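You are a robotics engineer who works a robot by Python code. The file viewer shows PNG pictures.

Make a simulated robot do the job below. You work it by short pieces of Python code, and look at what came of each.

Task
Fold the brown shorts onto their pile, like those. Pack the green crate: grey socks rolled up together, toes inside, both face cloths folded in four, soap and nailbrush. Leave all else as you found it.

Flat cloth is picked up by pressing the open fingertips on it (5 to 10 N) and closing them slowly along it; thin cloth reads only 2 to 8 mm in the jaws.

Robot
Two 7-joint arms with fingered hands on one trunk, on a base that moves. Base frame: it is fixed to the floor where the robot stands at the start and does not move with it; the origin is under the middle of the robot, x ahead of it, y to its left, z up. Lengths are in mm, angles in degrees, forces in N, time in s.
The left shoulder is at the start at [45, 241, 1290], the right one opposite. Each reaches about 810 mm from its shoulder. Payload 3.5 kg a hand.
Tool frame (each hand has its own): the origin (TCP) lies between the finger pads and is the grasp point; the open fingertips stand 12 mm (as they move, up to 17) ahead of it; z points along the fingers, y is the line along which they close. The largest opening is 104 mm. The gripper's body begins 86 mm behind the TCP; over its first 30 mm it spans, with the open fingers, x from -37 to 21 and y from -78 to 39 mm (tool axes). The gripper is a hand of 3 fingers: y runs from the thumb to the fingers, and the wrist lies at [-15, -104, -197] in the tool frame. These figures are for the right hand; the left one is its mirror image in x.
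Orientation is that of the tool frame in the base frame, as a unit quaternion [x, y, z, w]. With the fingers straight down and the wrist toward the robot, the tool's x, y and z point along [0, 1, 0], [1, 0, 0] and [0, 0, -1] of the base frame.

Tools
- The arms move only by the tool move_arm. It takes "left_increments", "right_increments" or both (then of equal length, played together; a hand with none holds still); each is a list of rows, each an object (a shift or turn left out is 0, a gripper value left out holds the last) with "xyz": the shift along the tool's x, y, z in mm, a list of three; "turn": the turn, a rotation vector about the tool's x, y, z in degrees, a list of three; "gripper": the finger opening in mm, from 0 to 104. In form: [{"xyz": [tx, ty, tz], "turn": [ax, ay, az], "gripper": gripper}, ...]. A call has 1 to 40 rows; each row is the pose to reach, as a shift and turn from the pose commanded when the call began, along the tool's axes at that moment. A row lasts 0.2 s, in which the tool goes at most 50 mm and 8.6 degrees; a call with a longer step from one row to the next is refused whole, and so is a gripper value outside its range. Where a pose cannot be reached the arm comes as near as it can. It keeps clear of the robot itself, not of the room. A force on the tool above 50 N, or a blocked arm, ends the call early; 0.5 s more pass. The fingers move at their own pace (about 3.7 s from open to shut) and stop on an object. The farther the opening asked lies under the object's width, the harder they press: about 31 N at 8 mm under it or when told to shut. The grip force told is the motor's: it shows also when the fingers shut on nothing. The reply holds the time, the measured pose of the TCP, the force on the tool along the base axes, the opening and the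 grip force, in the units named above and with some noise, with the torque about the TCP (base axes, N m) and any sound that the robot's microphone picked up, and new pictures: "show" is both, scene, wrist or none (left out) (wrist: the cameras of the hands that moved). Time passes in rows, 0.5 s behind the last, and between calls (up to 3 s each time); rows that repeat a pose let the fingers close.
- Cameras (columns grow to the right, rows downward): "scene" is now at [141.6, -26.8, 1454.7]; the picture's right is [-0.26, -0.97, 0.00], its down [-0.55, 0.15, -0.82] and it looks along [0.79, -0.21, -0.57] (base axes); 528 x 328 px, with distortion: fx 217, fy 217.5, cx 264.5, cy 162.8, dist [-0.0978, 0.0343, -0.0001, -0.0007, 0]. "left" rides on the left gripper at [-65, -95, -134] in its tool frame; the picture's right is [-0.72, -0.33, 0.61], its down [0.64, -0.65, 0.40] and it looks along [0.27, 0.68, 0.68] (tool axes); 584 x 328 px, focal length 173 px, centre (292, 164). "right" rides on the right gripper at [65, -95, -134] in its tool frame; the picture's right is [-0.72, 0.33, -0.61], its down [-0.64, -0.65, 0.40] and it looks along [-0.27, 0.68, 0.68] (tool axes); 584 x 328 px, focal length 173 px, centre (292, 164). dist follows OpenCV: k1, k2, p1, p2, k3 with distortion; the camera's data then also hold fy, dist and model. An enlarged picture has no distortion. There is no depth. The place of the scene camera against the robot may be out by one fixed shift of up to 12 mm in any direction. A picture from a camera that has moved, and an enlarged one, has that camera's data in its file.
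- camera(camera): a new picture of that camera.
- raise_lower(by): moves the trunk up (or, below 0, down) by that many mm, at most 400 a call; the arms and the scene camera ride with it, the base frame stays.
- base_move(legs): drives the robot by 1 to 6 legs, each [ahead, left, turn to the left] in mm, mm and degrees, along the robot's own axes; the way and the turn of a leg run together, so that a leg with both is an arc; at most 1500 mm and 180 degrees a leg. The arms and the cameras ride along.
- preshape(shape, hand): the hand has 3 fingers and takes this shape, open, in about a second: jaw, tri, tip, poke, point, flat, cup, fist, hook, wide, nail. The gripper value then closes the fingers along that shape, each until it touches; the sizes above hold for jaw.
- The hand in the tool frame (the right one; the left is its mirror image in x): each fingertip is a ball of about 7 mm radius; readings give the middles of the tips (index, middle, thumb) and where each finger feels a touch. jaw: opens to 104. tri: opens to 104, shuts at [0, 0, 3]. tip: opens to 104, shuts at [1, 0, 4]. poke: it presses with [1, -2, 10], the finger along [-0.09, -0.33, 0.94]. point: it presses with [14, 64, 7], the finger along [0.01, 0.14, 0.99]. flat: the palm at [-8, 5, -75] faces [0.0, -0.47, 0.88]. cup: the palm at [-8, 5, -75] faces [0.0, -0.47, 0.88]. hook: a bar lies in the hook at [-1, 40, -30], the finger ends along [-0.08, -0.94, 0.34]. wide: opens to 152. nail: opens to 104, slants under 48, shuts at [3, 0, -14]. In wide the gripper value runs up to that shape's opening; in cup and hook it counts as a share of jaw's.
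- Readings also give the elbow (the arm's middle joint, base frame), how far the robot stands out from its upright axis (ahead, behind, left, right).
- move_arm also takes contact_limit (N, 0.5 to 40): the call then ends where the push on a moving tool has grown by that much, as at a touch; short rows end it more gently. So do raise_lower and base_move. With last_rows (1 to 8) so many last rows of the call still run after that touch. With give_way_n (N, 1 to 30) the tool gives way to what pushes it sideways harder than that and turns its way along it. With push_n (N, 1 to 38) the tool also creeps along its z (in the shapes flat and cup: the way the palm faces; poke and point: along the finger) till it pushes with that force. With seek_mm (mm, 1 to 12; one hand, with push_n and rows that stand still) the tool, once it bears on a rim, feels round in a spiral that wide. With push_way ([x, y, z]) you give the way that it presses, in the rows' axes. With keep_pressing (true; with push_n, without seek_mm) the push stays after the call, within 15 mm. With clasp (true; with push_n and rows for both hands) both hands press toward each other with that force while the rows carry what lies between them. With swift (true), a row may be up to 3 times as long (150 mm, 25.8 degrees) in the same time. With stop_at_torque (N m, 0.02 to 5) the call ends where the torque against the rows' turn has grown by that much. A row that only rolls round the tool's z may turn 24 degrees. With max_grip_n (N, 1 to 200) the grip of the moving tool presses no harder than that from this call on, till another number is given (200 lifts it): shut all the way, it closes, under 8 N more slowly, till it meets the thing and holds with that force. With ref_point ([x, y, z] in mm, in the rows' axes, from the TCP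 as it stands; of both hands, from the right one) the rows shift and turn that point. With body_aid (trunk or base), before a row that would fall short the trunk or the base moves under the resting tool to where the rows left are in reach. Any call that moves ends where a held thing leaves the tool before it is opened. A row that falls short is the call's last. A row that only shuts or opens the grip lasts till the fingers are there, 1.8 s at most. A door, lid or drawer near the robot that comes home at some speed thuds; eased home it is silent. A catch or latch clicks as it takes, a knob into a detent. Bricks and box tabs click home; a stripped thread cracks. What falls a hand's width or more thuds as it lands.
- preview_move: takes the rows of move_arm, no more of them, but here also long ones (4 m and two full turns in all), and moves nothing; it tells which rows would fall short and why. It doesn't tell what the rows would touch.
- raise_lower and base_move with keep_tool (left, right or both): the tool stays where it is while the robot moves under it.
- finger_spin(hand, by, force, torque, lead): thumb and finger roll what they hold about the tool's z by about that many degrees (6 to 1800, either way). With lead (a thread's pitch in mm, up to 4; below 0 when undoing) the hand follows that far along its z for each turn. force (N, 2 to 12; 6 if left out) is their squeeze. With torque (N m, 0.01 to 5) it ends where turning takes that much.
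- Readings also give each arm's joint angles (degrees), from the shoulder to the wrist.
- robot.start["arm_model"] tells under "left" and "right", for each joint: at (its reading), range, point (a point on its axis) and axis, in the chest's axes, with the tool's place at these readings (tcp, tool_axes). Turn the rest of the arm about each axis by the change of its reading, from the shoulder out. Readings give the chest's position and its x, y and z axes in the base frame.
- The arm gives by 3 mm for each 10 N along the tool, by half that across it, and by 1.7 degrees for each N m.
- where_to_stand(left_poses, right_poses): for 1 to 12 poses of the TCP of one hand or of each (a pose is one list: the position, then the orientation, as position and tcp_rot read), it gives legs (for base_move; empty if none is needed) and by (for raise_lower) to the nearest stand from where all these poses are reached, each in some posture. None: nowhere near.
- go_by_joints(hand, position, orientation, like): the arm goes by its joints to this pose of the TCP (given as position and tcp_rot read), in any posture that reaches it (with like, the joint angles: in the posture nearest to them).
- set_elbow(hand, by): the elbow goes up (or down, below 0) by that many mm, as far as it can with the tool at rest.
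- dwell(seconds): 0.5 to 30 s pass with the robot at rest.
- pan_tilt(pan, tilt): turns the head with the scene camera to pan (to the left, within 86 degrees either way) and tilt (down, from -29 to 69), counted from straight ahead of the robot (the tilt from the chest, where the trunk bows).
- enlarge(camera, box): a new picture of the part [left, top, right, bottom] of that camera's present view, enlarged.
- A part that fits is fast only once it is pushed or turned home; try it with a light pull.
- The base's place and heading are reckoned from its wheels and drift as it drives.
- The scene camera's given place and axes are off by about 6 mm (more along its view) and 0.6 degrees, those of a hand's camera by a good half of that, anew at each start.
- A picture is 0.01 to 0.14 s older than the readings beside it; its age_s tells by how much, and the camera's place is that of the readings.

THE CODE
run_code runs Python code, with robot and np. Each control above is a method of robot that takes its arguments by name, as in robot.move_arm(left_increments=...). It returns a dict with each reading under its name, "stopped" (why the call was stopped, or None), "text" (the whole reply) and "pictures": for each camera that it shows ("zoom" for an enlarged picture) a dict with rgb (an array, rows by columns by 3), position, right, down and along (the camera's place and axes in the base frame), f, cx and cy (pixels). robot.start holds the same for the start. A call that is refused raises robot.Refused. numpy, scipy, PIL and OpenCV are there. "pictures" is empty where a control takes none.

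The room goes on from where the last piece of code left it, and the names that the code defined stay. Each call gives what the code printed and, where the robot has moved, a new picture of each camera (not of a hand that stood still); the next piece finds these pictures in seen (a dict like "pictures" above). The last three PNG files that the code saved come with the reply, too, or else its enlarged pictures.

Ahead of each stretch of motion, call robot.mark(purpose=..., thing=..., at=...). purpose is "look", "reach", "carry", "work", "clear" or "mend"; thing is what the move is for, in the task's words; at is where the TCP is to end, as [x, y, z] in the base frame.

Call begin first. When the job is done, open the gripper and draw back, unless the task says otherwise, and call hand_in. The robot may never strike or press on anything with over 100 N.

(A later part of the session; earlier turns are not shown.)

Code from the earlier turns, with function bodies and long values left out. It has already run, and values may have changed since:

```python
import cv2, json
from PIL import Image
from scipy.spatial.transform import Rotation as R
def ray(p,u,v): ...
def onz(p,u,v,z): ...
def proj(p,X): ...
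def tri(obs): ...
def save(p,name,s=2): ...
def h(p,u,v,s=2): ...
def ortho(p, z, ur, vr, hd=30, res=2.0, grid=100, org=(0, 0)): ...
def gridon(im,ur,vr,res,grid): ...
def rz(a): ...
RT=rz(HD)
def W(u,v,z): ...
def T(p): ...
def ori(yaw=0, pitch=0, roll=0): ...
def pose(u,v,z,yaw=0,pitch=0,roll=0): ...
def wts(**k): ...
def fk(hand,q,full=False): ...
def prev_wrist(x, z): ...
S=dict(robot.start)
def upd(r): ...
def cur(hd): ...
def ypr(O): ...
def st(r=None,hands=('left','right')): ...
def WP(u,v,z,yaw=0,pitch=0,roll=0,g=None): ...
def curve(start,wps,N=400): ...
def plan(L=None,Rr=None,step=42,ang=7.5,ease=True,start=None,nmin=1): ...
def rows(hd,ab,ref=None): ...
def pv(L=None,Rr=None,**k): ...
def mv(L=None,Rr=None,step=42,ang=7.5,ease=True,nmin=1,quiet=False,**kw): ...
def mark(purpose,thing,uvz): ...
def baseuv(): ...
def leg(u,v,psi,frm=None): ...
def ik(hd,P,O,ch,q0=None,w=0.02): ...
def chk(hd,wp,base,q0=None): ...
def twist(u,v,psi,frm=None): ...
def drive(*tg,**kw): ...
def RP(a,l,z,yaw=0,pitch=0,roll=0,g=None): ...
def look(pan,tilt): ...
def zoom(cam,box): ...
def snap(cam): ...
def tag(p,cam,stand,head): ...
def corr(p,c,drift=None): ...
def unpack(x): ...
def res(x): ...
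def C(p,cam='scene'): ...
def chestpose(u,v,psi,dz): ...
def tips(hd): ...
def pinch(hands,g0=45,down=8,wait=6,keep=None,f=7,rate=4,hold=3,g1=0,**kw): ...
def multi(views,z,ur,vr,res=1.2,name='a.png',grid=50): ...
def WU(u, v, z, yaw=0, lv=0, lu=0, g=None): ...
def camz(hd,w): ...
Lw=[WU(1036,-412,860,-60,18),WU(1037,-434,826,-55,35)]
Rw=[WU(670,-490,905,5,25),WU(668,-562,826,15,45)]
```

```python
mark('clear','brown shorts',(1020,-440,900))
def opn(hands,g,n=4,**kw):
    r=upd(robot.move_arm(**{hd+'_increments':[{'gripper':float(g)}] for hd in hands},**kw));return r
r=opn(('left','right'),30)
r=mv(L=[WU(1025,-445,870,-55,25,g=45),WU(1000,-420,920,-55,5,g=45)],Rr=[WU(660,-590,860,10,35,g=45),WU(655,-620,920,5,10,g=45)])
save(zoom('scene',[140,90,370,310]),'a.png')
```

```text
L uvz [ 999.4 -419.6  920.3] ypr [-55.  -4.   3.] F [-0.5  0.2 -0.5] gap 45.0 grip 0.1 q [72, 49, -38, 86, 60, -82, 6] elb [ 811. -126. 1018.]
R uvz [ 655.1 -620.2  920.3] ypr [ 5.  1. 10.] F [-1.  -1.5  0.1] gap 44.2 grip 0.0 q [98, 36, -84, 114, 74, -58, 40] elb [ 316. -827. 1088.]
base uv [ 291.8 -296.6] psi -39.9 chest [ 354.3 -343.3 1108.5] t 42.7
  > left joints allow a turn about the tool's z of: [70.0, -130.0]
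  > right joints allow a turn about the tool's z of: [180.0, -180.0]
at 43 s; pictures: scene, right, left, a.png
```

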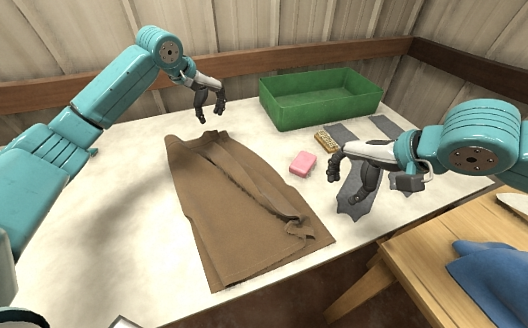

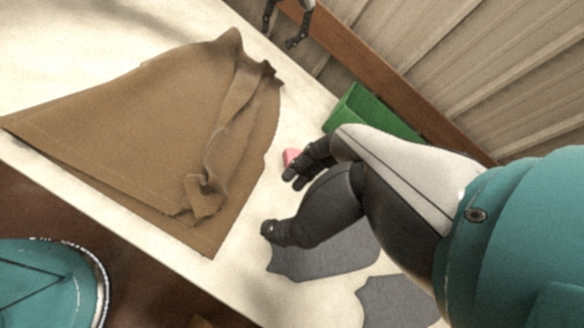

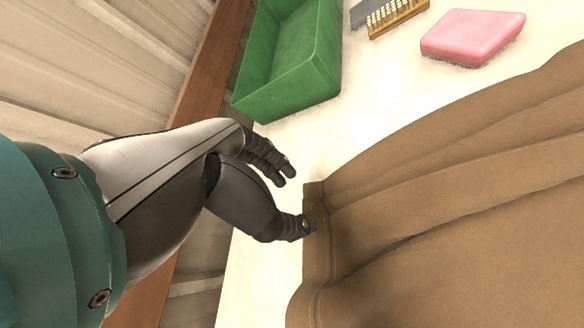

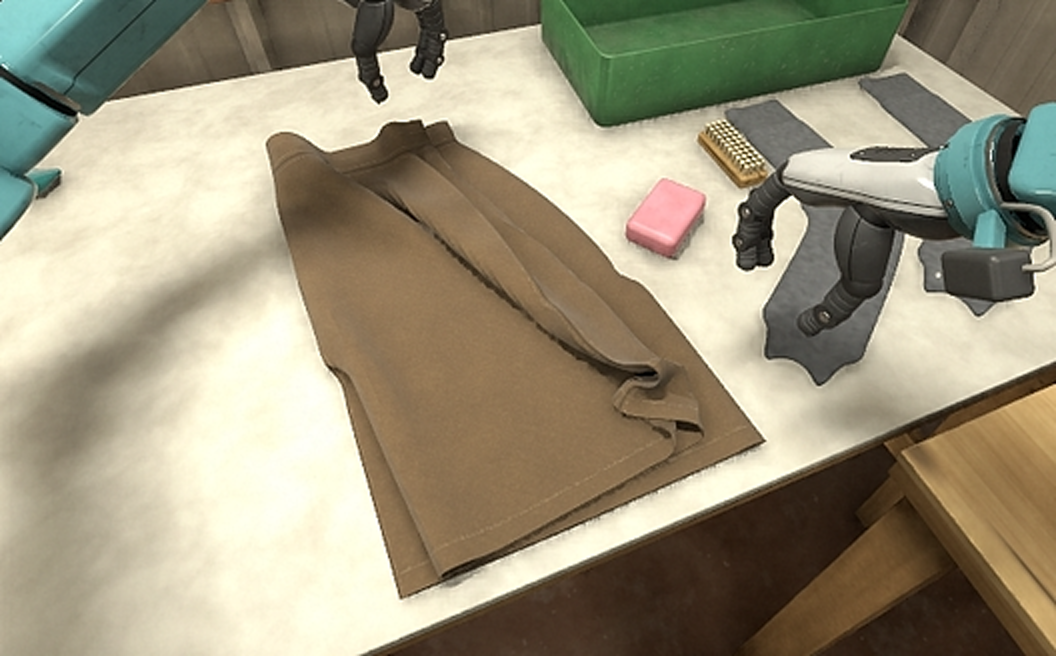

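```python
zs=zoom('scene',[150,110,350,305]);zr=zoom('right',[130,15,330,270]);zl=zoom('left',[280,60,584,328])
multi([C(zs),C(zr,'right'),C(zl,'left')],812,(560,1120),(-640,-220),res=.9)
save(zoom('right',[160,140,270,240]),'b.png');save(zoom('scene',[255,185,345,255]),'c.png')
```

```text
at 43 s; pictures: a.png, b.png, c.png
```

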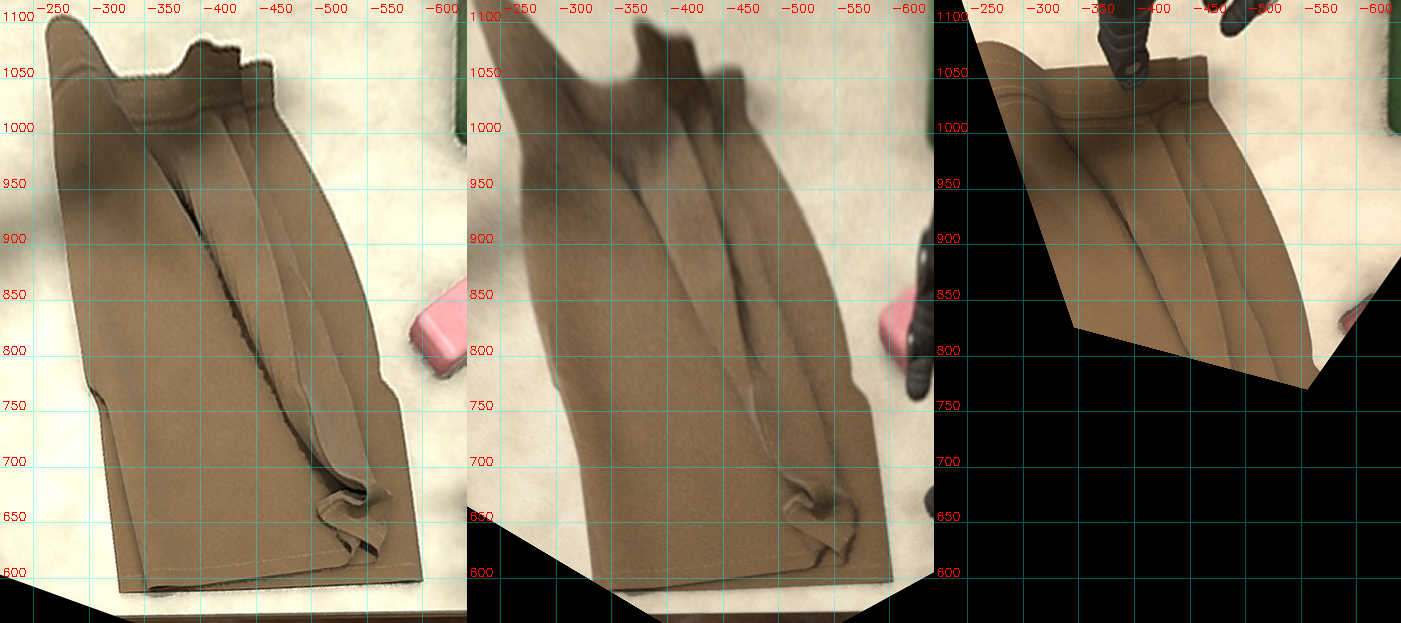

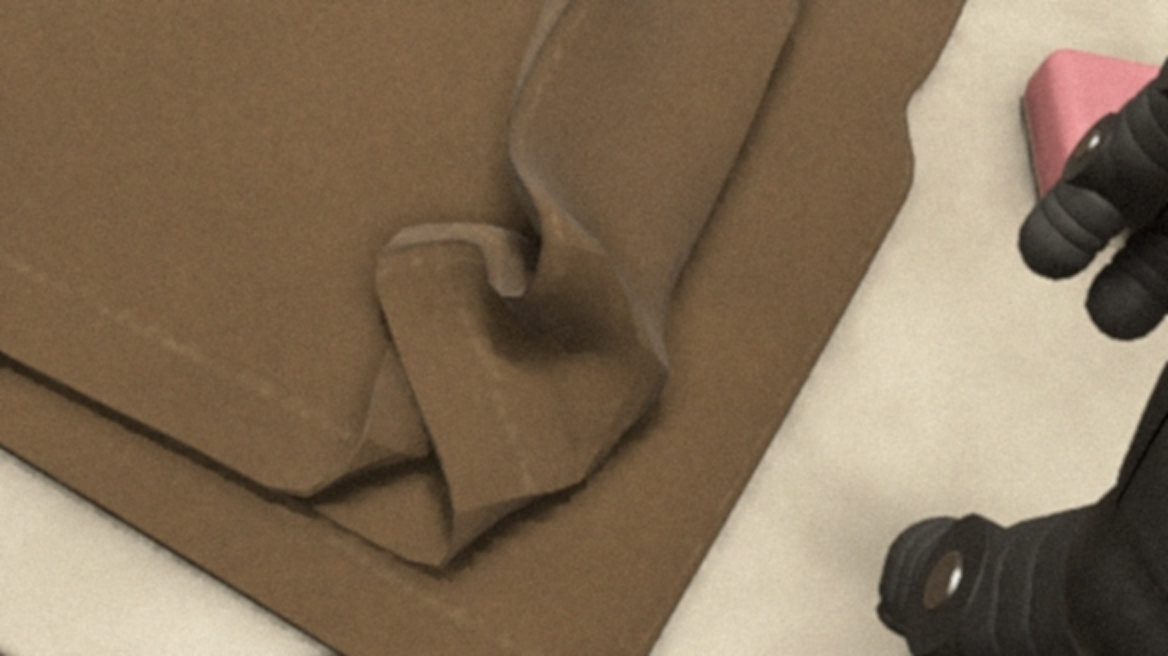

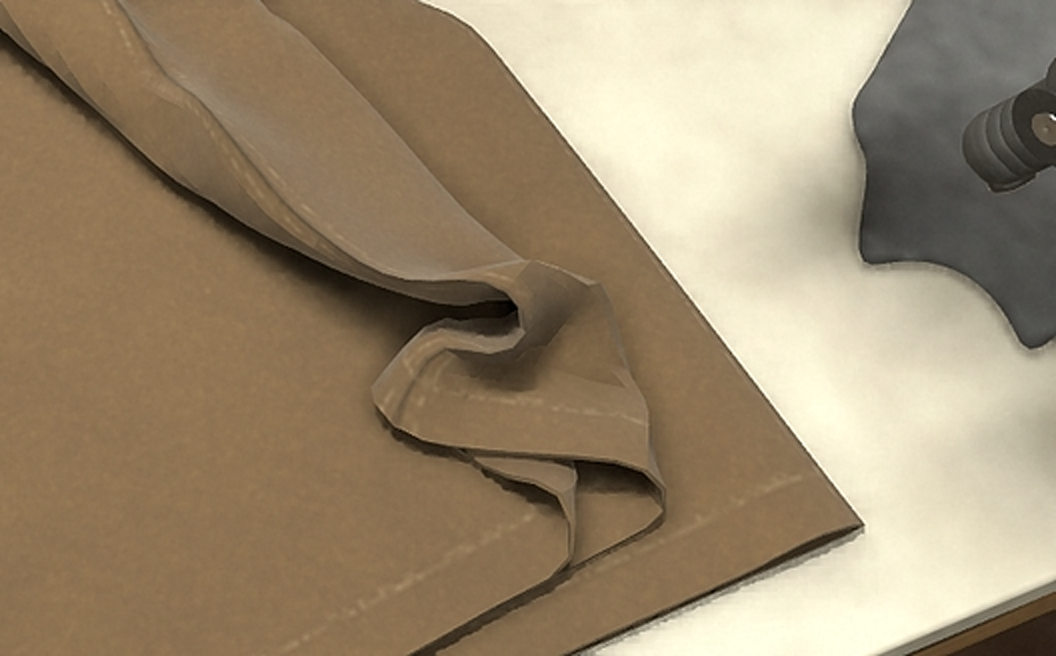

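```python
z1=C(zoom('scene',[255,185,345,255]));z2=C(zoom('right',[160,140,270,240]),'right')
X_,e=tri([h(z1,373,398),h(z2,379,262)]);print('hem corner',T(X_),e)
X_,e=tri([h(z1,863,526),h(C(seen['right'],'right'),212*2,259*2)]);print('low corner',T(X_),e)
X_,e=tri([h(z1,520,305),h(z2,535,240)]);print('pleat',T(X_),e)
z3=C(zoom('scene',[190,125,300,225]));z4=C(zoom('right',[170,25,310,185]),'right');z5=C(zoom('left',[300,90,584,290]),'left')
def ov(p,pts,name,col=(255,0,0),s=2,lab=None):
    im=cv2.resize(p['rgb'],None,fx=s,fy=s,interpolation=cv2.INTER_CUBIC)
    for i,q in enumerate(proj(p,[W(*x) for x in pts])):
        c=(int((q[0]+.5)*s),int((q[1]+.5)*s));cv2.circle(im,c,3,col,-1)
        if lab: cv2.putText(im,str(lab[i]),(c[0]+5,c[1]-4),0,.45,col,1)
    Image.fromarray(im).save(name)
pts=[(870,v,z) for v in(-420,-440,-460,-480) for z in(810,825,840)]
lab=[f'{-v},{z-800}' for _,v,z in pts]
for p,n in((z3,'a.png'),(z4,'b.png'),(z5,'c.png')): ov(p,pts,n,lab=None,col=(0,255,255))
```

```text
hem corner [ 658.7 -505.6  812.2] [5.0, 5.0]
low corner [ 597.8 -602.4  807.6] [0.4, 0.4]
pleat [ 656.6 -535.6  853.1] [1.2, 1.2]
at 43 s; pictures: a.png, b.png, c.png
```

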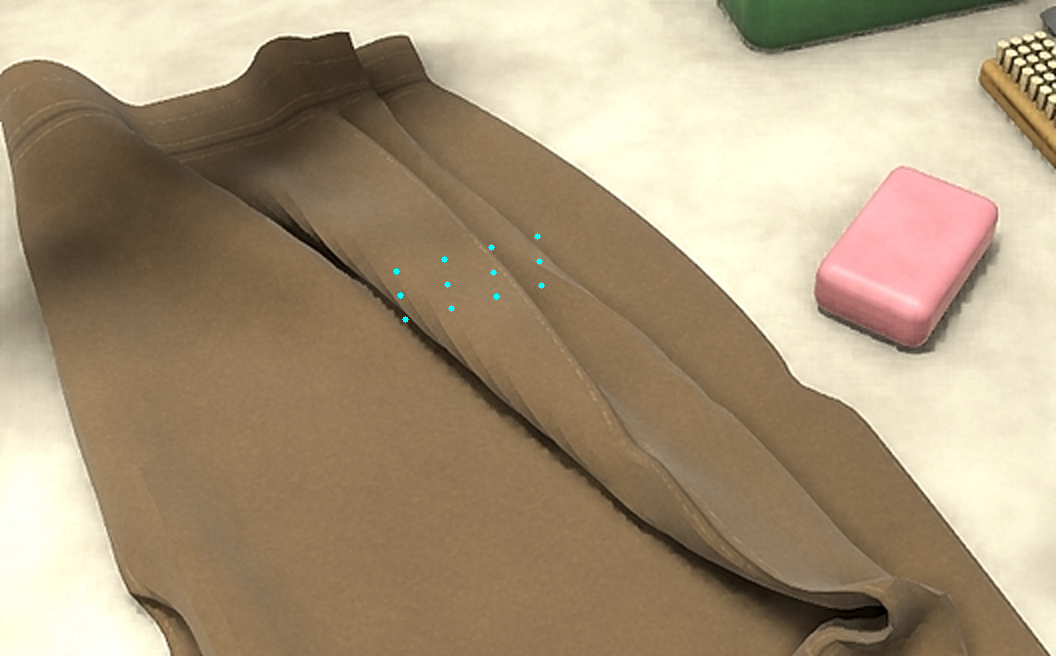

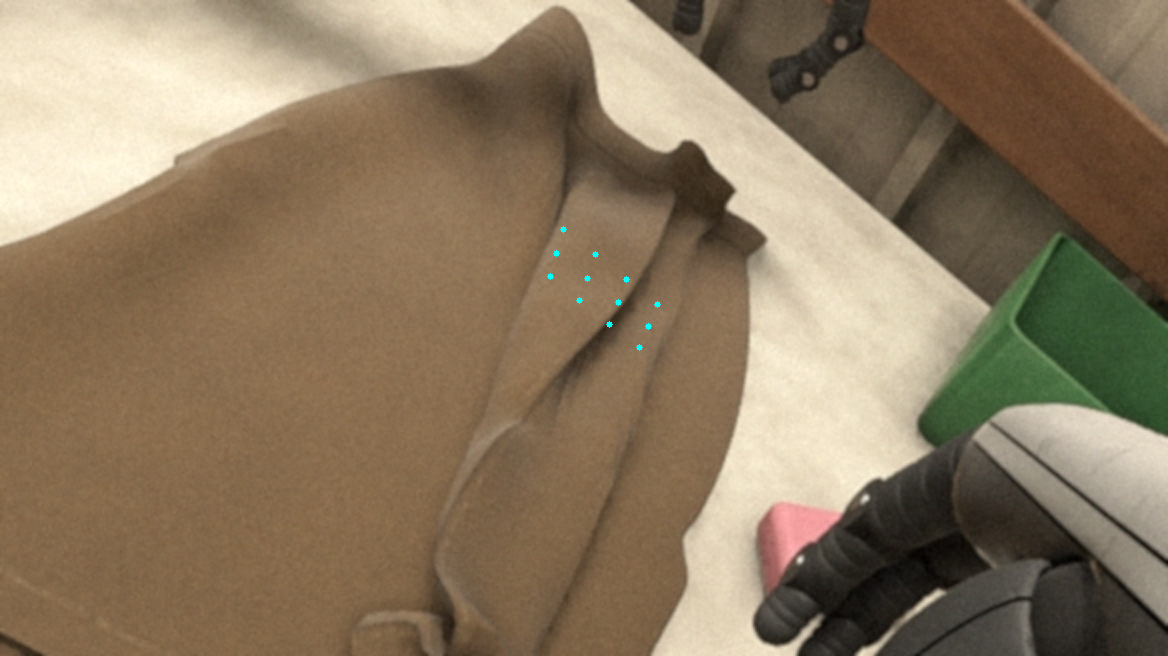

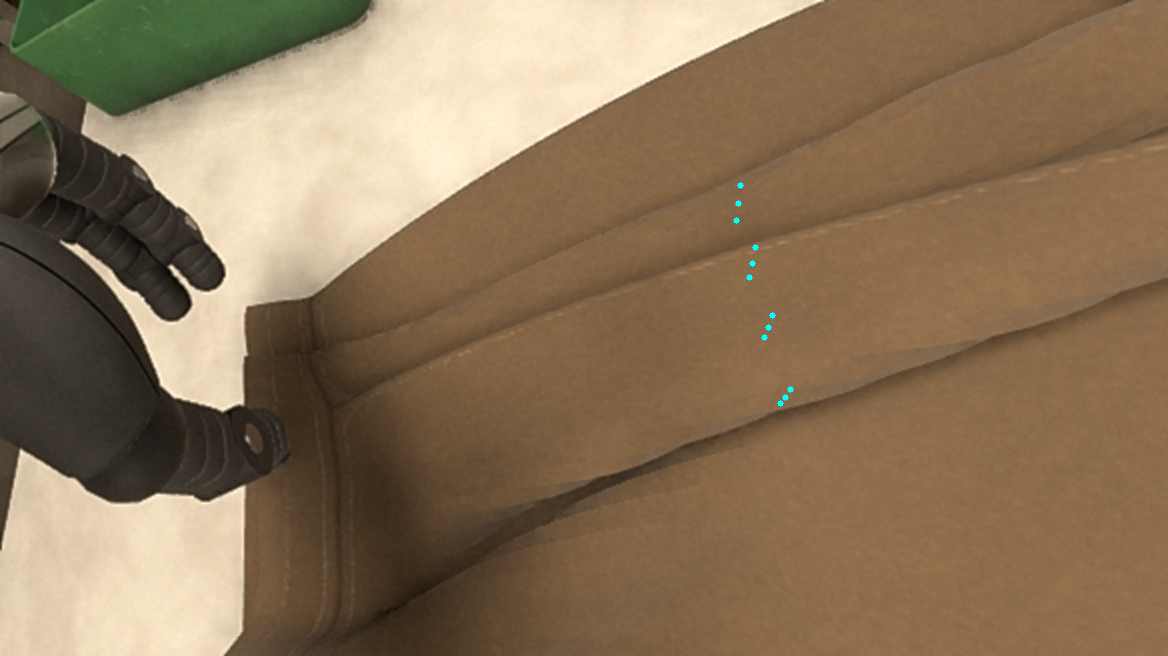

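```python
mark('mend','brown shorts',(830,-472,822))
Lw=[WP(900,-455,900,-70,g=34),WP(830,-470,862,-75,g=34)]
Rw=[WP(650,-560,895,0,g=34),WP(655,-512,865,0,g=34)]
r=mv(L=Lw,Rr=Rw)
z1=C(zoom('scene',[230,150,345,255]));z2=C(zoom('right',[200,150,330,290]),'right');z5=C(zoom('left',[230,110,450,290]),'left')
save(z1,'a.png');save(z2,'b.png');save(z5,'c.png')
```

```text
L uvz [ 830.  -469.7  861.3] ypr [-75.   0.  -0.] F [-0.5 -0.1  0.5] gap 34.3 grip 0.0 q [57, 51, -41, 116, 60, -74, 14] elb [ 787. -100.  973.]
R uvz [ 654.9 -511.6  864.4] ypr [-0.  0. -0.] F [ 0.1 -0.4  0.2] gap 32.8 grip 0.0 q [96, 15, -93, 121, 47, -75, 71] elb [ 412. -769. 1070.]
base uv [ 291.8 -296.6] psi -39.9 chest [ 354.  -343.2 1109.2] t 44.3
  > left joints allow a turn about the tool's z of: [180.0, -150.0]
  > right joints allow a turn about the tool's z of: [120.0, -210.0]
at 44 s; pictures: scene, right, left, a.png, b.png, c.png
```

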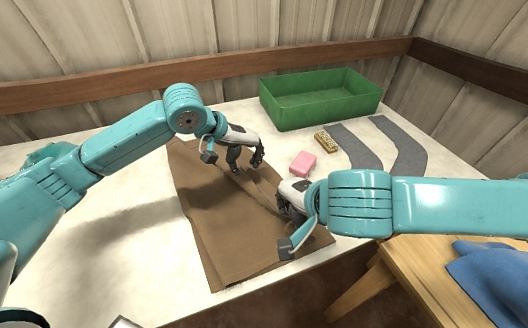

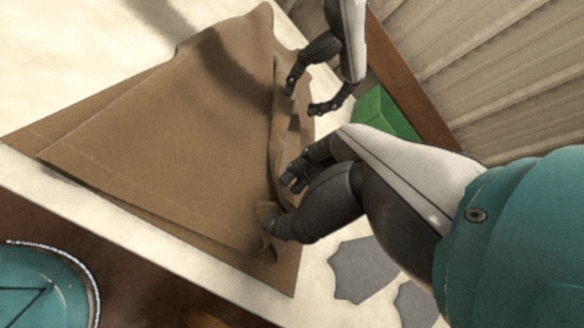

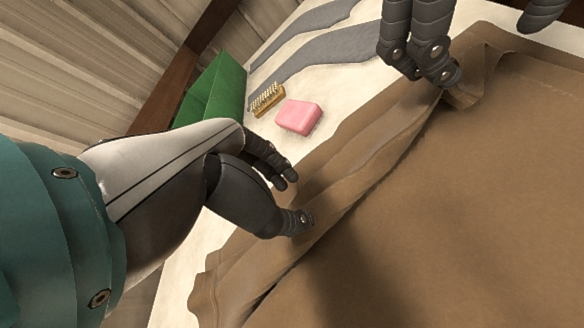

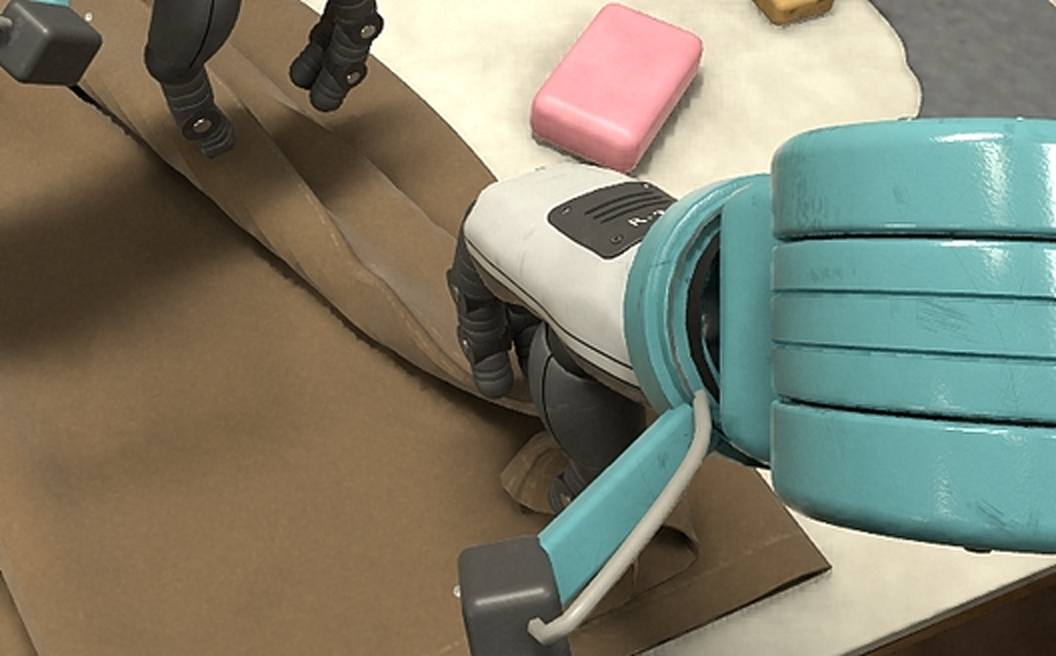

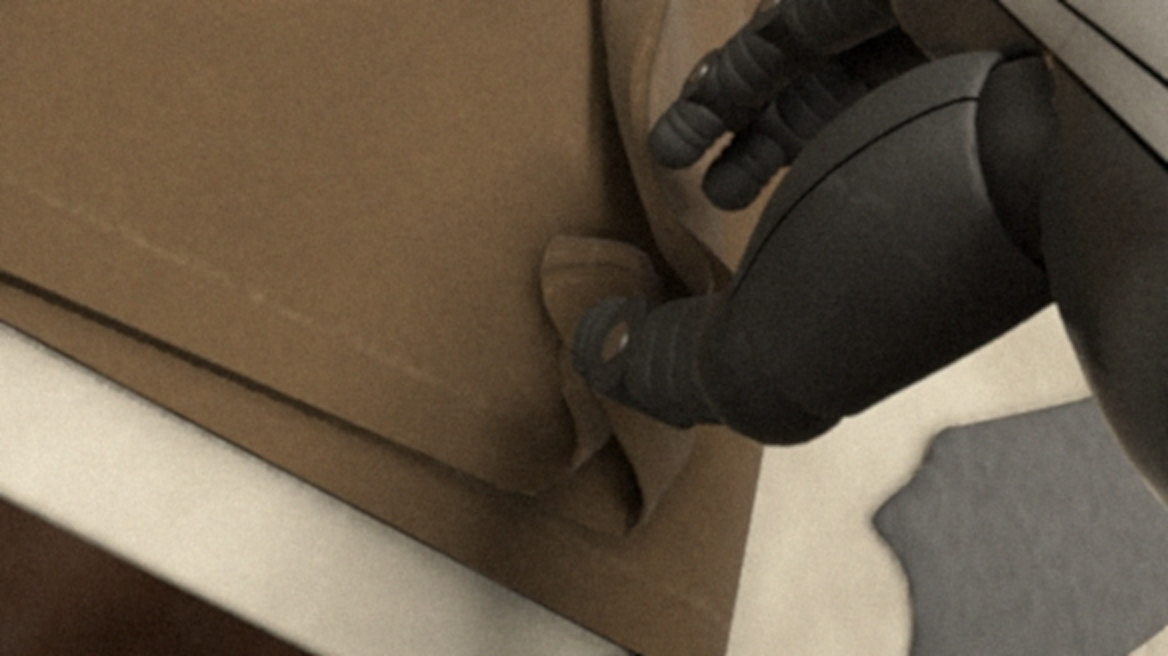

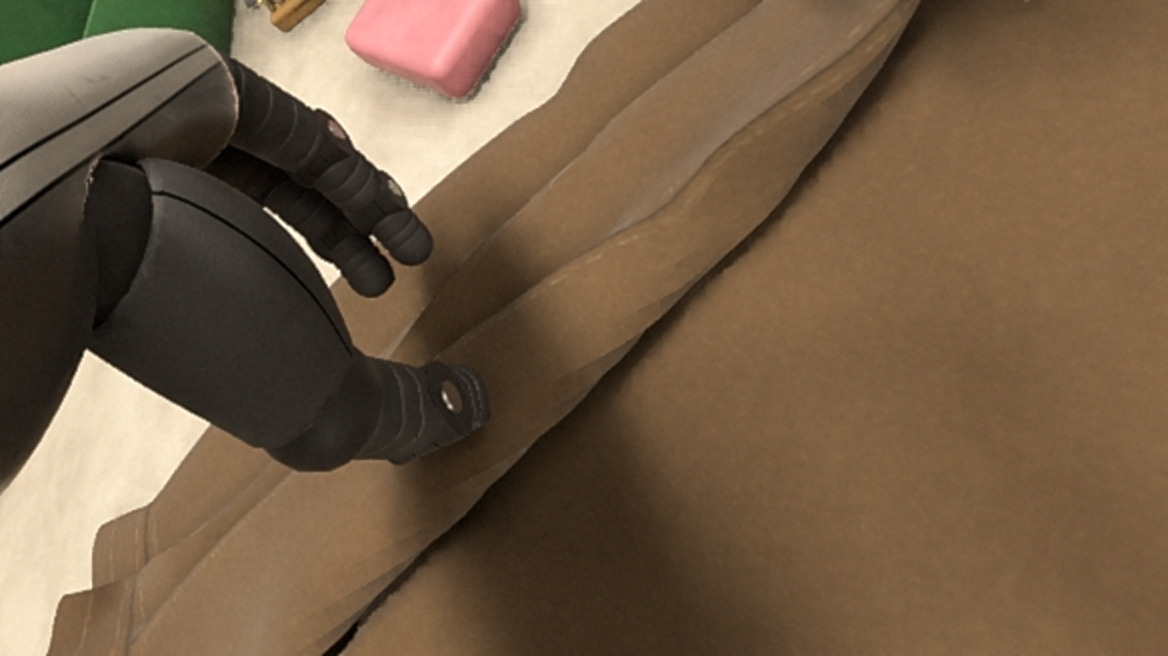

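```python
z6=C(zoom('left',[420,10,540,125]),'left');save(z6,'a.png')
X_,e=tri([h(z1,501,480),h(z2,542,268)]);print('hem corner',T(X_),e)
X_,e=tri([h(z1,831,568),h(C(seen['right'],'right'),294*2,297*2)]);print('low corner',T(X_),e)
X_,e=tri([h(z1,358,262),h(z5,612,236)]);print('notch',T(X_),e)
for u,v in[(501,480),(545,432),(520,508)]: print([T(onz(*h(z1,u,v),z)) for z in(820,835,850)])
```

```text
hem corner [ 707.8 -535.3  714.3] [3.6, 3.6]
low corner [ 599.7 -606.   800.4] [0.2, 0.2]
notch [ 785.5 -494.8  803. ] [4.2, 4.2]
[array([ 661.6, -503.7,  820. ]), array([ 654.7, -499.6,  835. ]), array([ 647.8, -495.5,  850. ])]
[array([ 673.7, -526.6,  820. ]), array([ 666.4, -521.7,  835. ]), array([ 659. , -516.7,  850. ])]
[array([ 649.6, -505.8,  820. ]), array([ 643.1, -501.6,  835. ]), array([ 636.6, -497.3,  850. ])]
at 44 s; pictures: a.png
```

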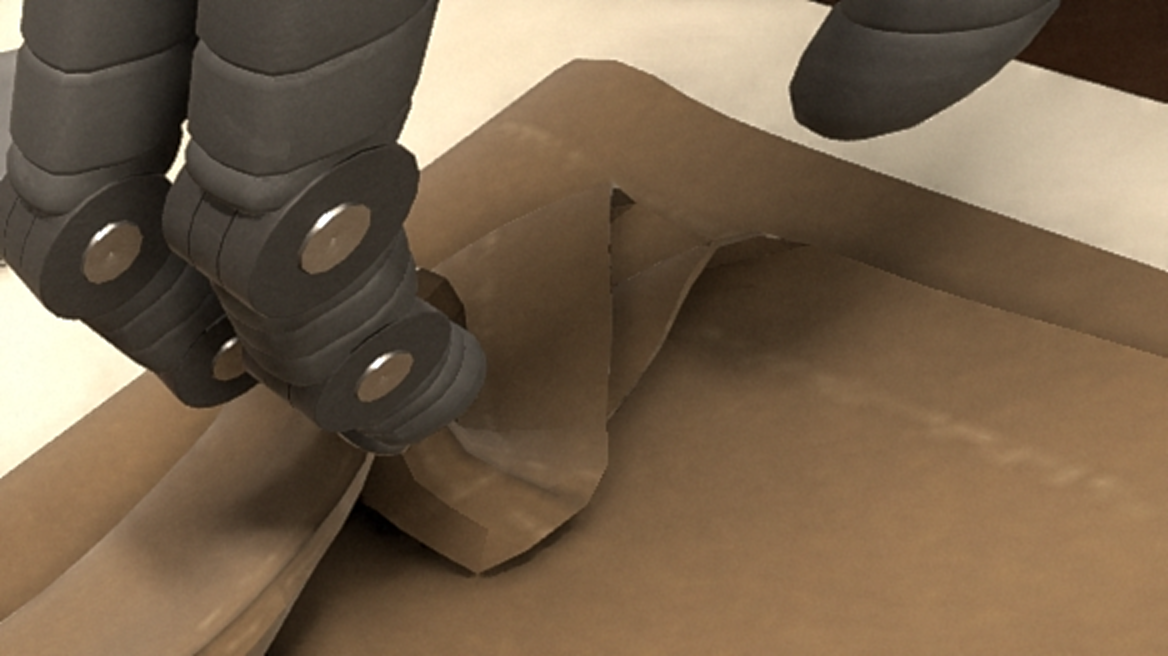

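```python
X_,e=tri([h(z1,501,480),h(z6,480,574),h(z2,542,262)]);print('hem corner',T(X_),e)
X_,e=tri([h(z1,520,508),h(z6,606,470)]);print('hem edge',T(X_),e)
X_,e=tri([h(z2,640,525),h(z6,612,187)]);print('hem fold',T(X_),e)
X_,e=tri([h(z2,572,468),h(z6,712,246)]);print('hem fold2',T(X_),e)
X_,e=tri([h(z1,545,432),h(z6,405,455)]);print('seam',T(X_),e)
```

```text
hem corner [ 666.3 -509.6  802.6] [3.4, 2.0, 3.9]
hem edge [ 652.1 -508.4  816.3] [1.7, 1.7]
hem fold [ 618.3 -562.2  811.8] [1.5, 1.5]
hem fold2 [ 620.2 -538.9  813.2] [1.8, 1.8]
seam [ 670.7 -524.3  825.5] [0.5, 0.5]
at 44 s; pictures: none, as the robot has not moved
```

```python
r=mv(L=[WP(830,-473,820,-75,g=34)],Rr=[WP(660,-511,816,0,g=26)],step=20,quiet=True)
r=upd(robot.move_arm(left_increments=[{'gripper':0}],right_increments=[{'gripper':0}]));st(r)
save(zoom('left',[230,10,540,260]),'a.png');save(zoom('right',[200,130,330,290]),'b.png')
```

```text
L uvz [ 830.  -473.4  821.2] ypr [-75.   0.  -0.] F [-0.8  0.1  2.7] gap 0.0 grip 31.3 q [52, 50, -43, 114, 56, -69, 13] elb [777. -98. 957.]
R uvz [ 660.3 -510.4  817.2] ypr [ 0. -0.  0.] F [0.6 0.6 2.7] gap 0.0 grip 31.0 q [92, 14, -98, 117, 41, -71, 72] elb [ 411. -764. 1043.]
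base uv [ 291.8 -296.6] psi -39.9 chest [ 353.9 -343.  1109. ] t 48.3
  > left joints allow a turn about the tool's z of: [180.0, -70.0]
  > right joints allow a turn about the tool's z of: [120.0, -210.0]
at 48 s; pictures: scene, right, left, a.png, b.png
```

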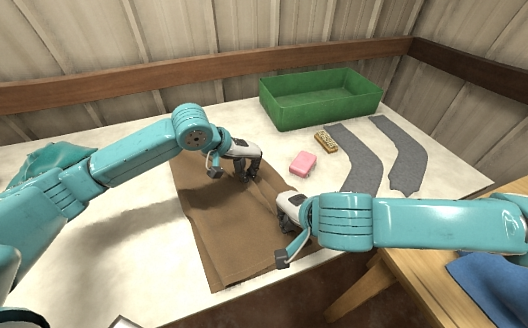

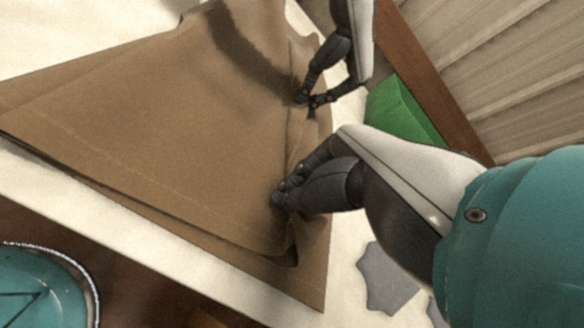

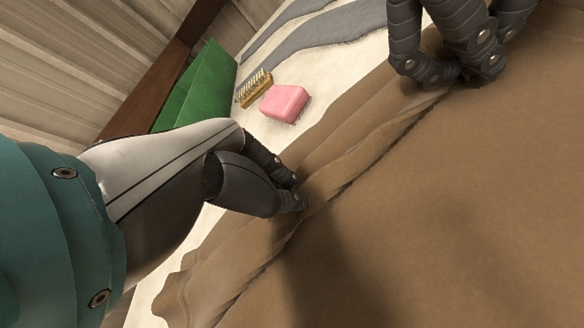

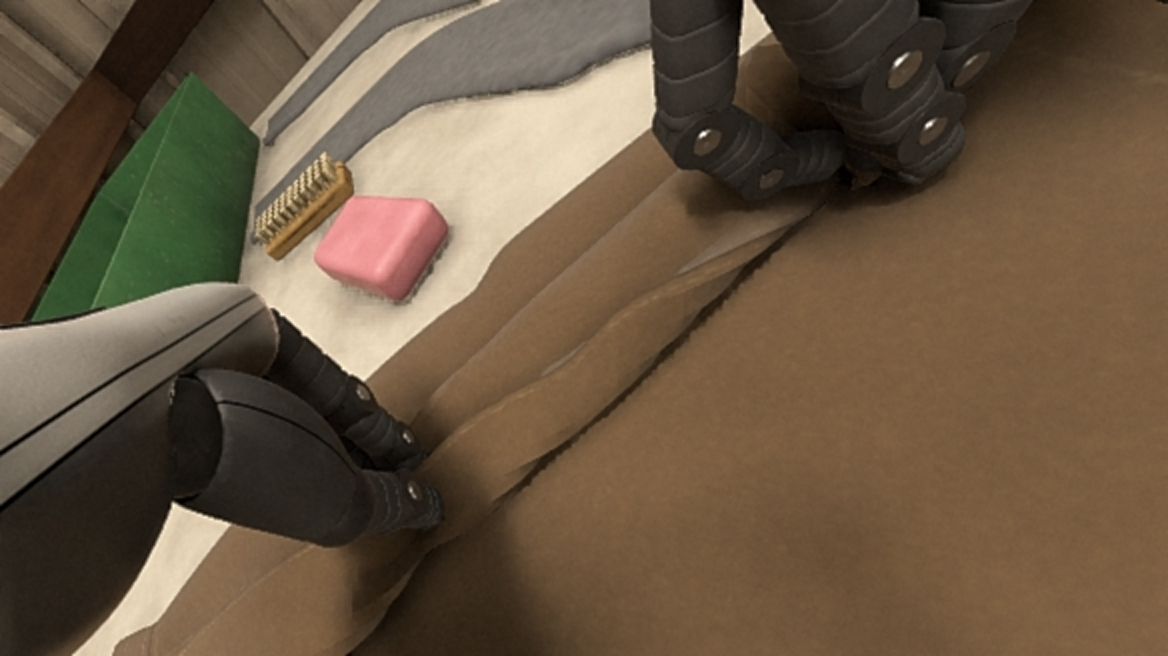

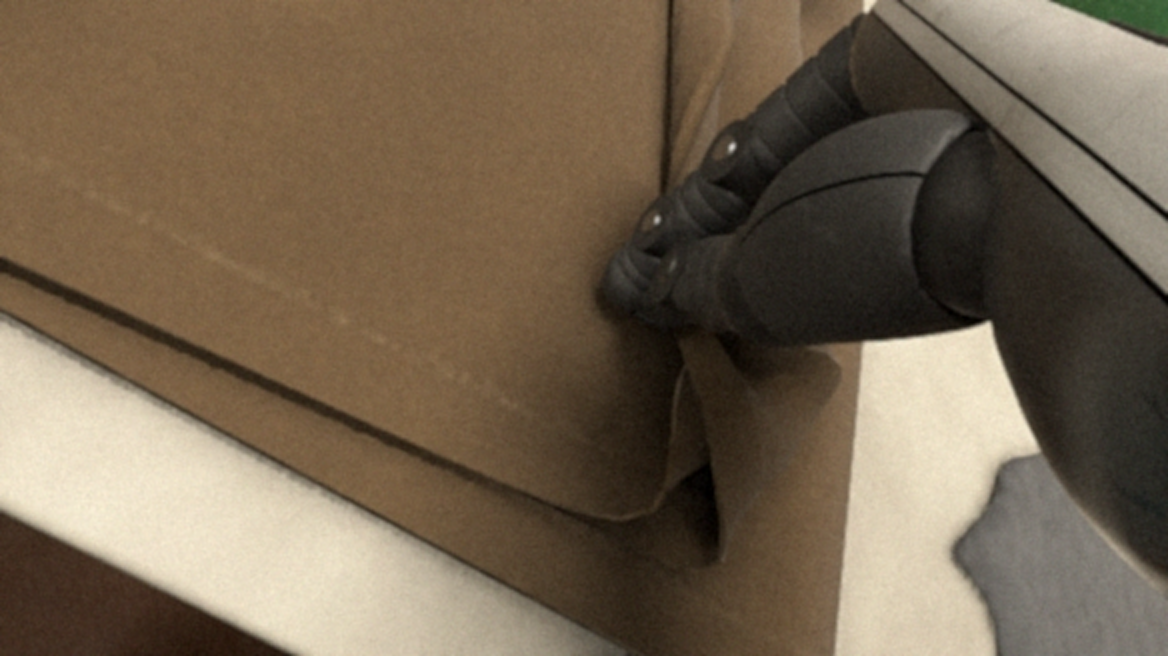

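```python
r=mv(L=[WU(832,-500,850,-75,10)],Rr=[WU(640,-545,860,0,15)],step=25)
save(zoom('left',[230,10,540,260]),'a.png');save(zoom('right',[200,130,330,290]),'b.png')
```

```text
L uvz [ 832.4 -499.9  849.1] ypr [-75. -10.   3.] F [-0.9  0.3 -1. ] gap 0.0 grip 30.9 q [66, 40, -48, 105, 57, -86, 13] elb [ 795. -168.  972.]
R uvz [ 640.3 -545.6  859.7] ypr [ 0. -0. 15.] F [-1.1 -2.3 -0.5] gap 0.0 grip 31.3 q [92, 30, -91, 122, 55, -58, 64] elb [ 341. -811. 1053.]
base uv [ 291.8 -296.6] psi -39.9 chest [ 354.1 -343.2 1108.9] t 50.0
  > left joints allow a turn about the tool's z of: [110.0, -180.0]
  > right joints allow a turn about the tool's z of: [160.0, -200.0]
at 50 s; pictures: scene, right, left, a.png, b.png
```

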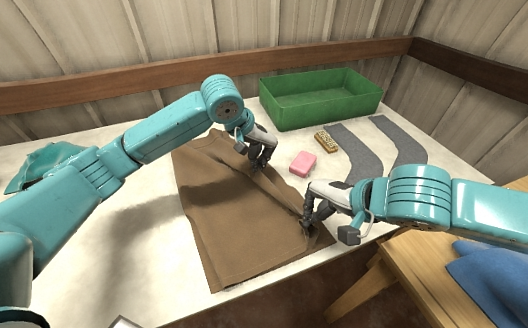

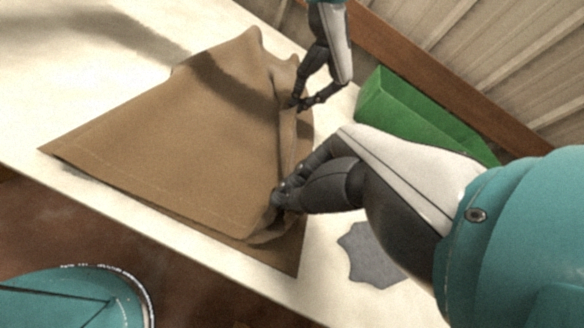

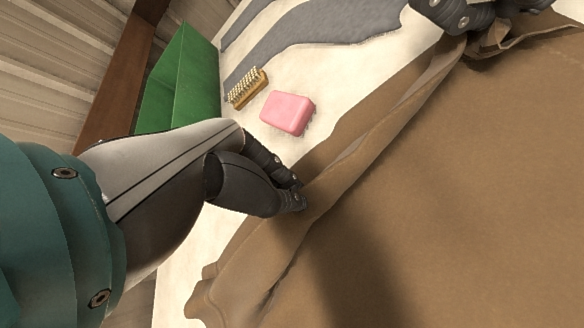

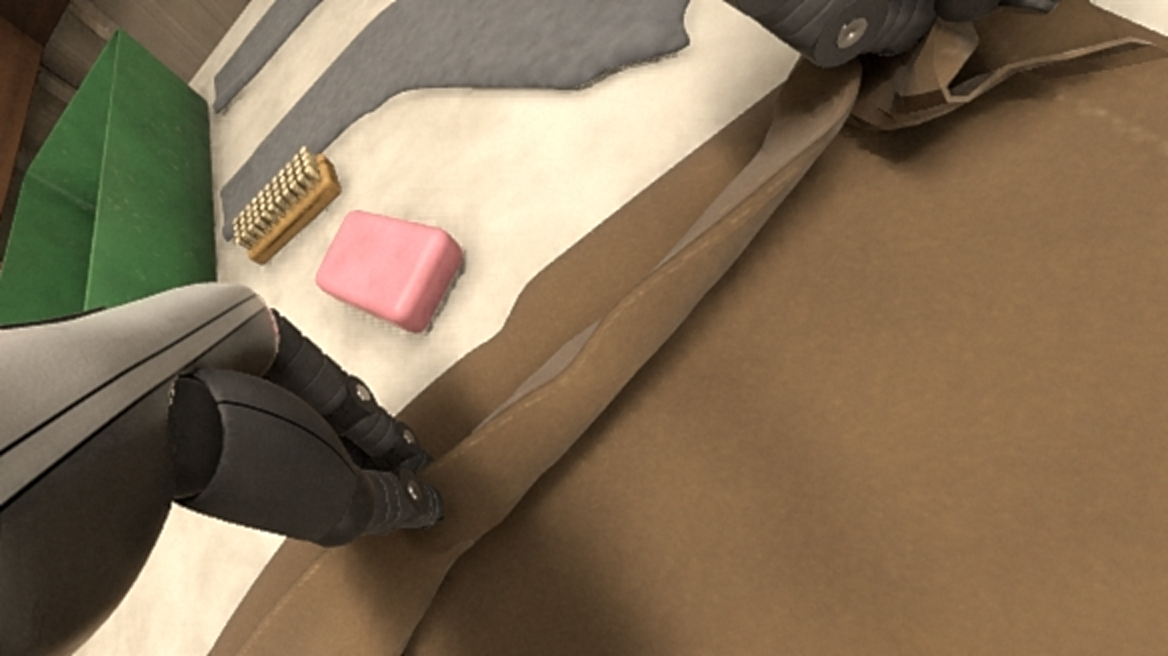

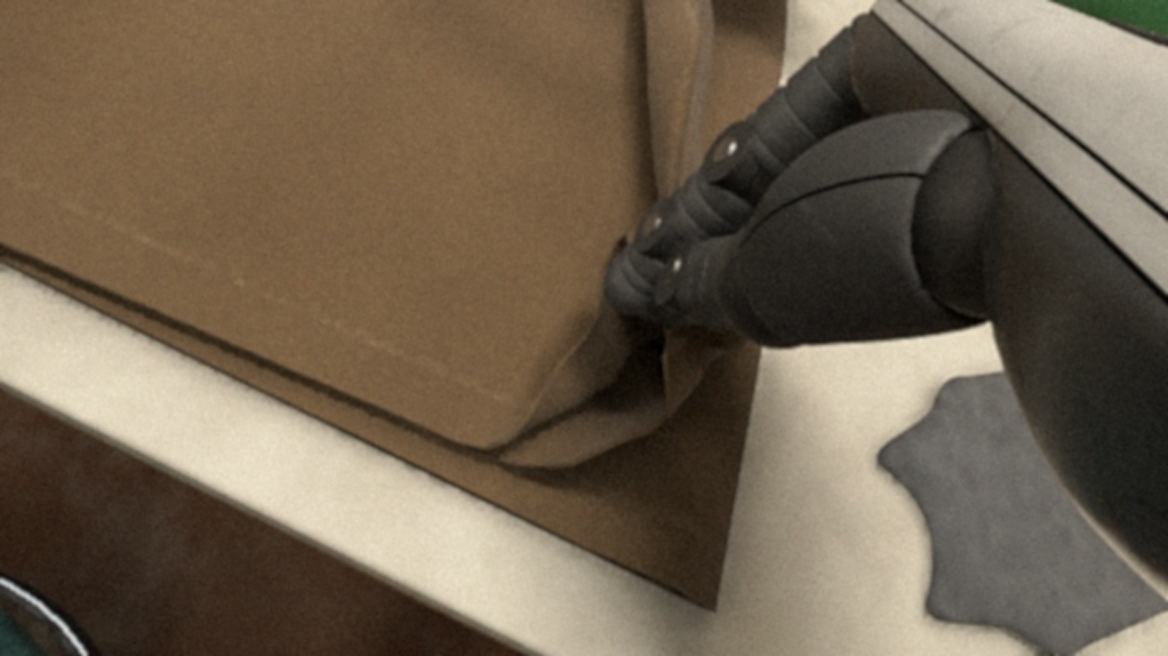

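```python
r=mv(L=[WU(834,-530,842,-75,12),WU(835,-547,824,-75,12)],Rr=[WU(628,-575,848,0,25),WU(620,-592,824,0,32)],step=20)
zs=C(zoom('scene',[150,110,350,305]));save(zs,'a.png');save(zoom('right',[130,60,330,290]),'b.png')
```

```text
L uvz [ 835.3 -547.4  823.5] ypr [-75. -11.   3.] F [-0.5 -0.2  0.4] gap 0.0 grip 30.9 q [68, 30, -52, 93, 52, -84, 11] elb [ 788. -217.  966.]
R uvz [ 619.7 -592.3  823.3] ypr [-0.  0. 32.] F [-1.5 -4.3  0.7] gap 0.0 grip 31.1 q [84, 44, -92, 114, 76, -35, 41] elb [ 266. -830. 1029.]
base uv [ 291.8 -296.6] psi -39.9 chest [ 354.  -343.1 1109.4] t 51.3
  > left joints allow a turn about the tool's z of: [80.0, -140.0]
  > right joints allow a turn about the tool's z of: [150.0, 0.0]
at 52 s; pictures: scene, right, left, a.png, b.png
```

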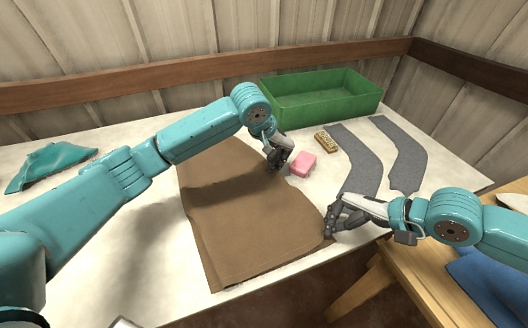

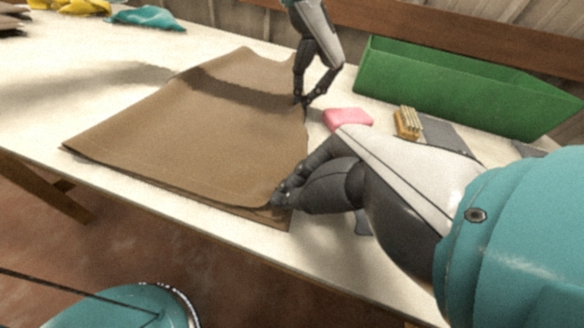

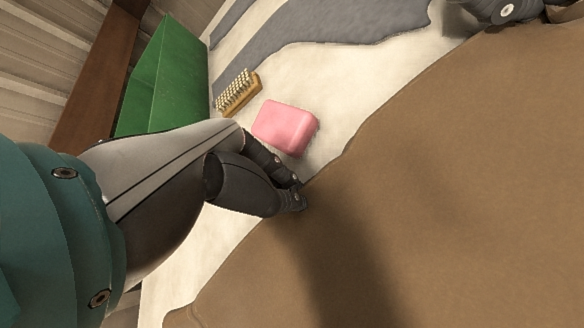

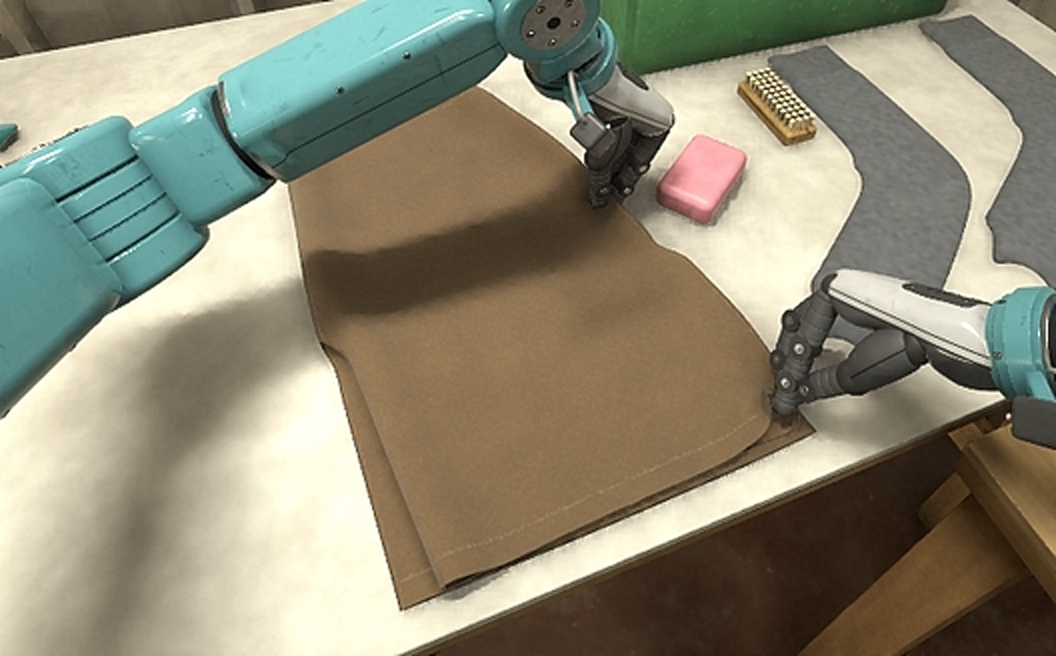

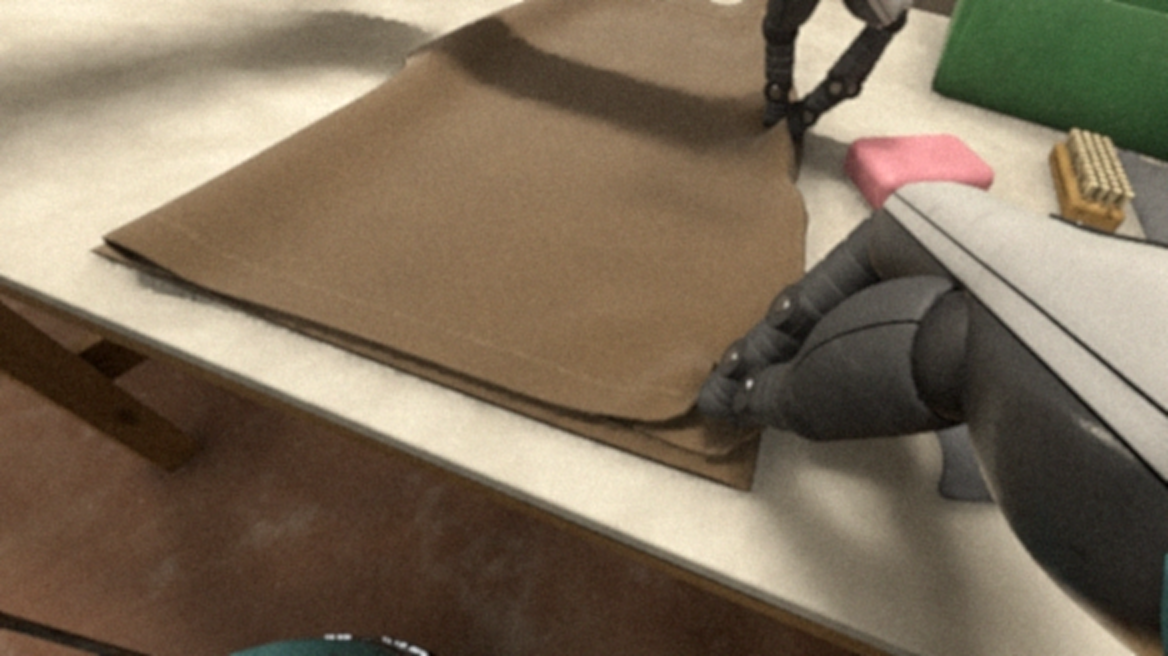

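```python
mark('clear','brown shorts',(830,-480,920))
r=opn(('left','right'),22)
r=mv(L=[WU(835,-552,860,-75,10,g=30),WU(850,-400,930,-60,0,g=45)],Rr=[WU(612,-606,850,0,28,g=30),WU(680,-640,925,0,5,g=45)])
zs=C(zoom('scene',[150,110,350,305]));zr=C(zoom('right',[100,15,330,270]),'right');zl=C(seen['left'] if 0 else snap('left'),'left')
multi([zs,zr,zl],808,(560,1120),(-640,-220),res=.9);save(zs,'b.png')
```

```text
L uvz [ 848.8 -399.6  930.6] ypr [-60.  -0.   0.] F [-0.2  0.1 -1.2] gap 42.9 grip 0.0 q [57, 63, -30, 126, 65, -83, 28] elb [ 784.  -48. 1014.]
R uvz [ 680.6 -639.9  924.9] ypr [ 0. -0.  5.] F [-0.7 -0.9 -0.1] gap 45.5 grip 0.1 q [105, 32, -90, 109, 72, -59, 44] elb [ 337. -818. 1117.]
base uv [ 291.7 -296.7] psi -39.9 chest [ 354.3 -343.3 1108.4] t 54.5
  > left joints allow a turn about the tool's z of: [200.0, -150.0]
  > right joints allow a turn about the tool's z of: [170.0, -130.0]
at 55 s; pictures: scene, right, left, a.png, b.png
```

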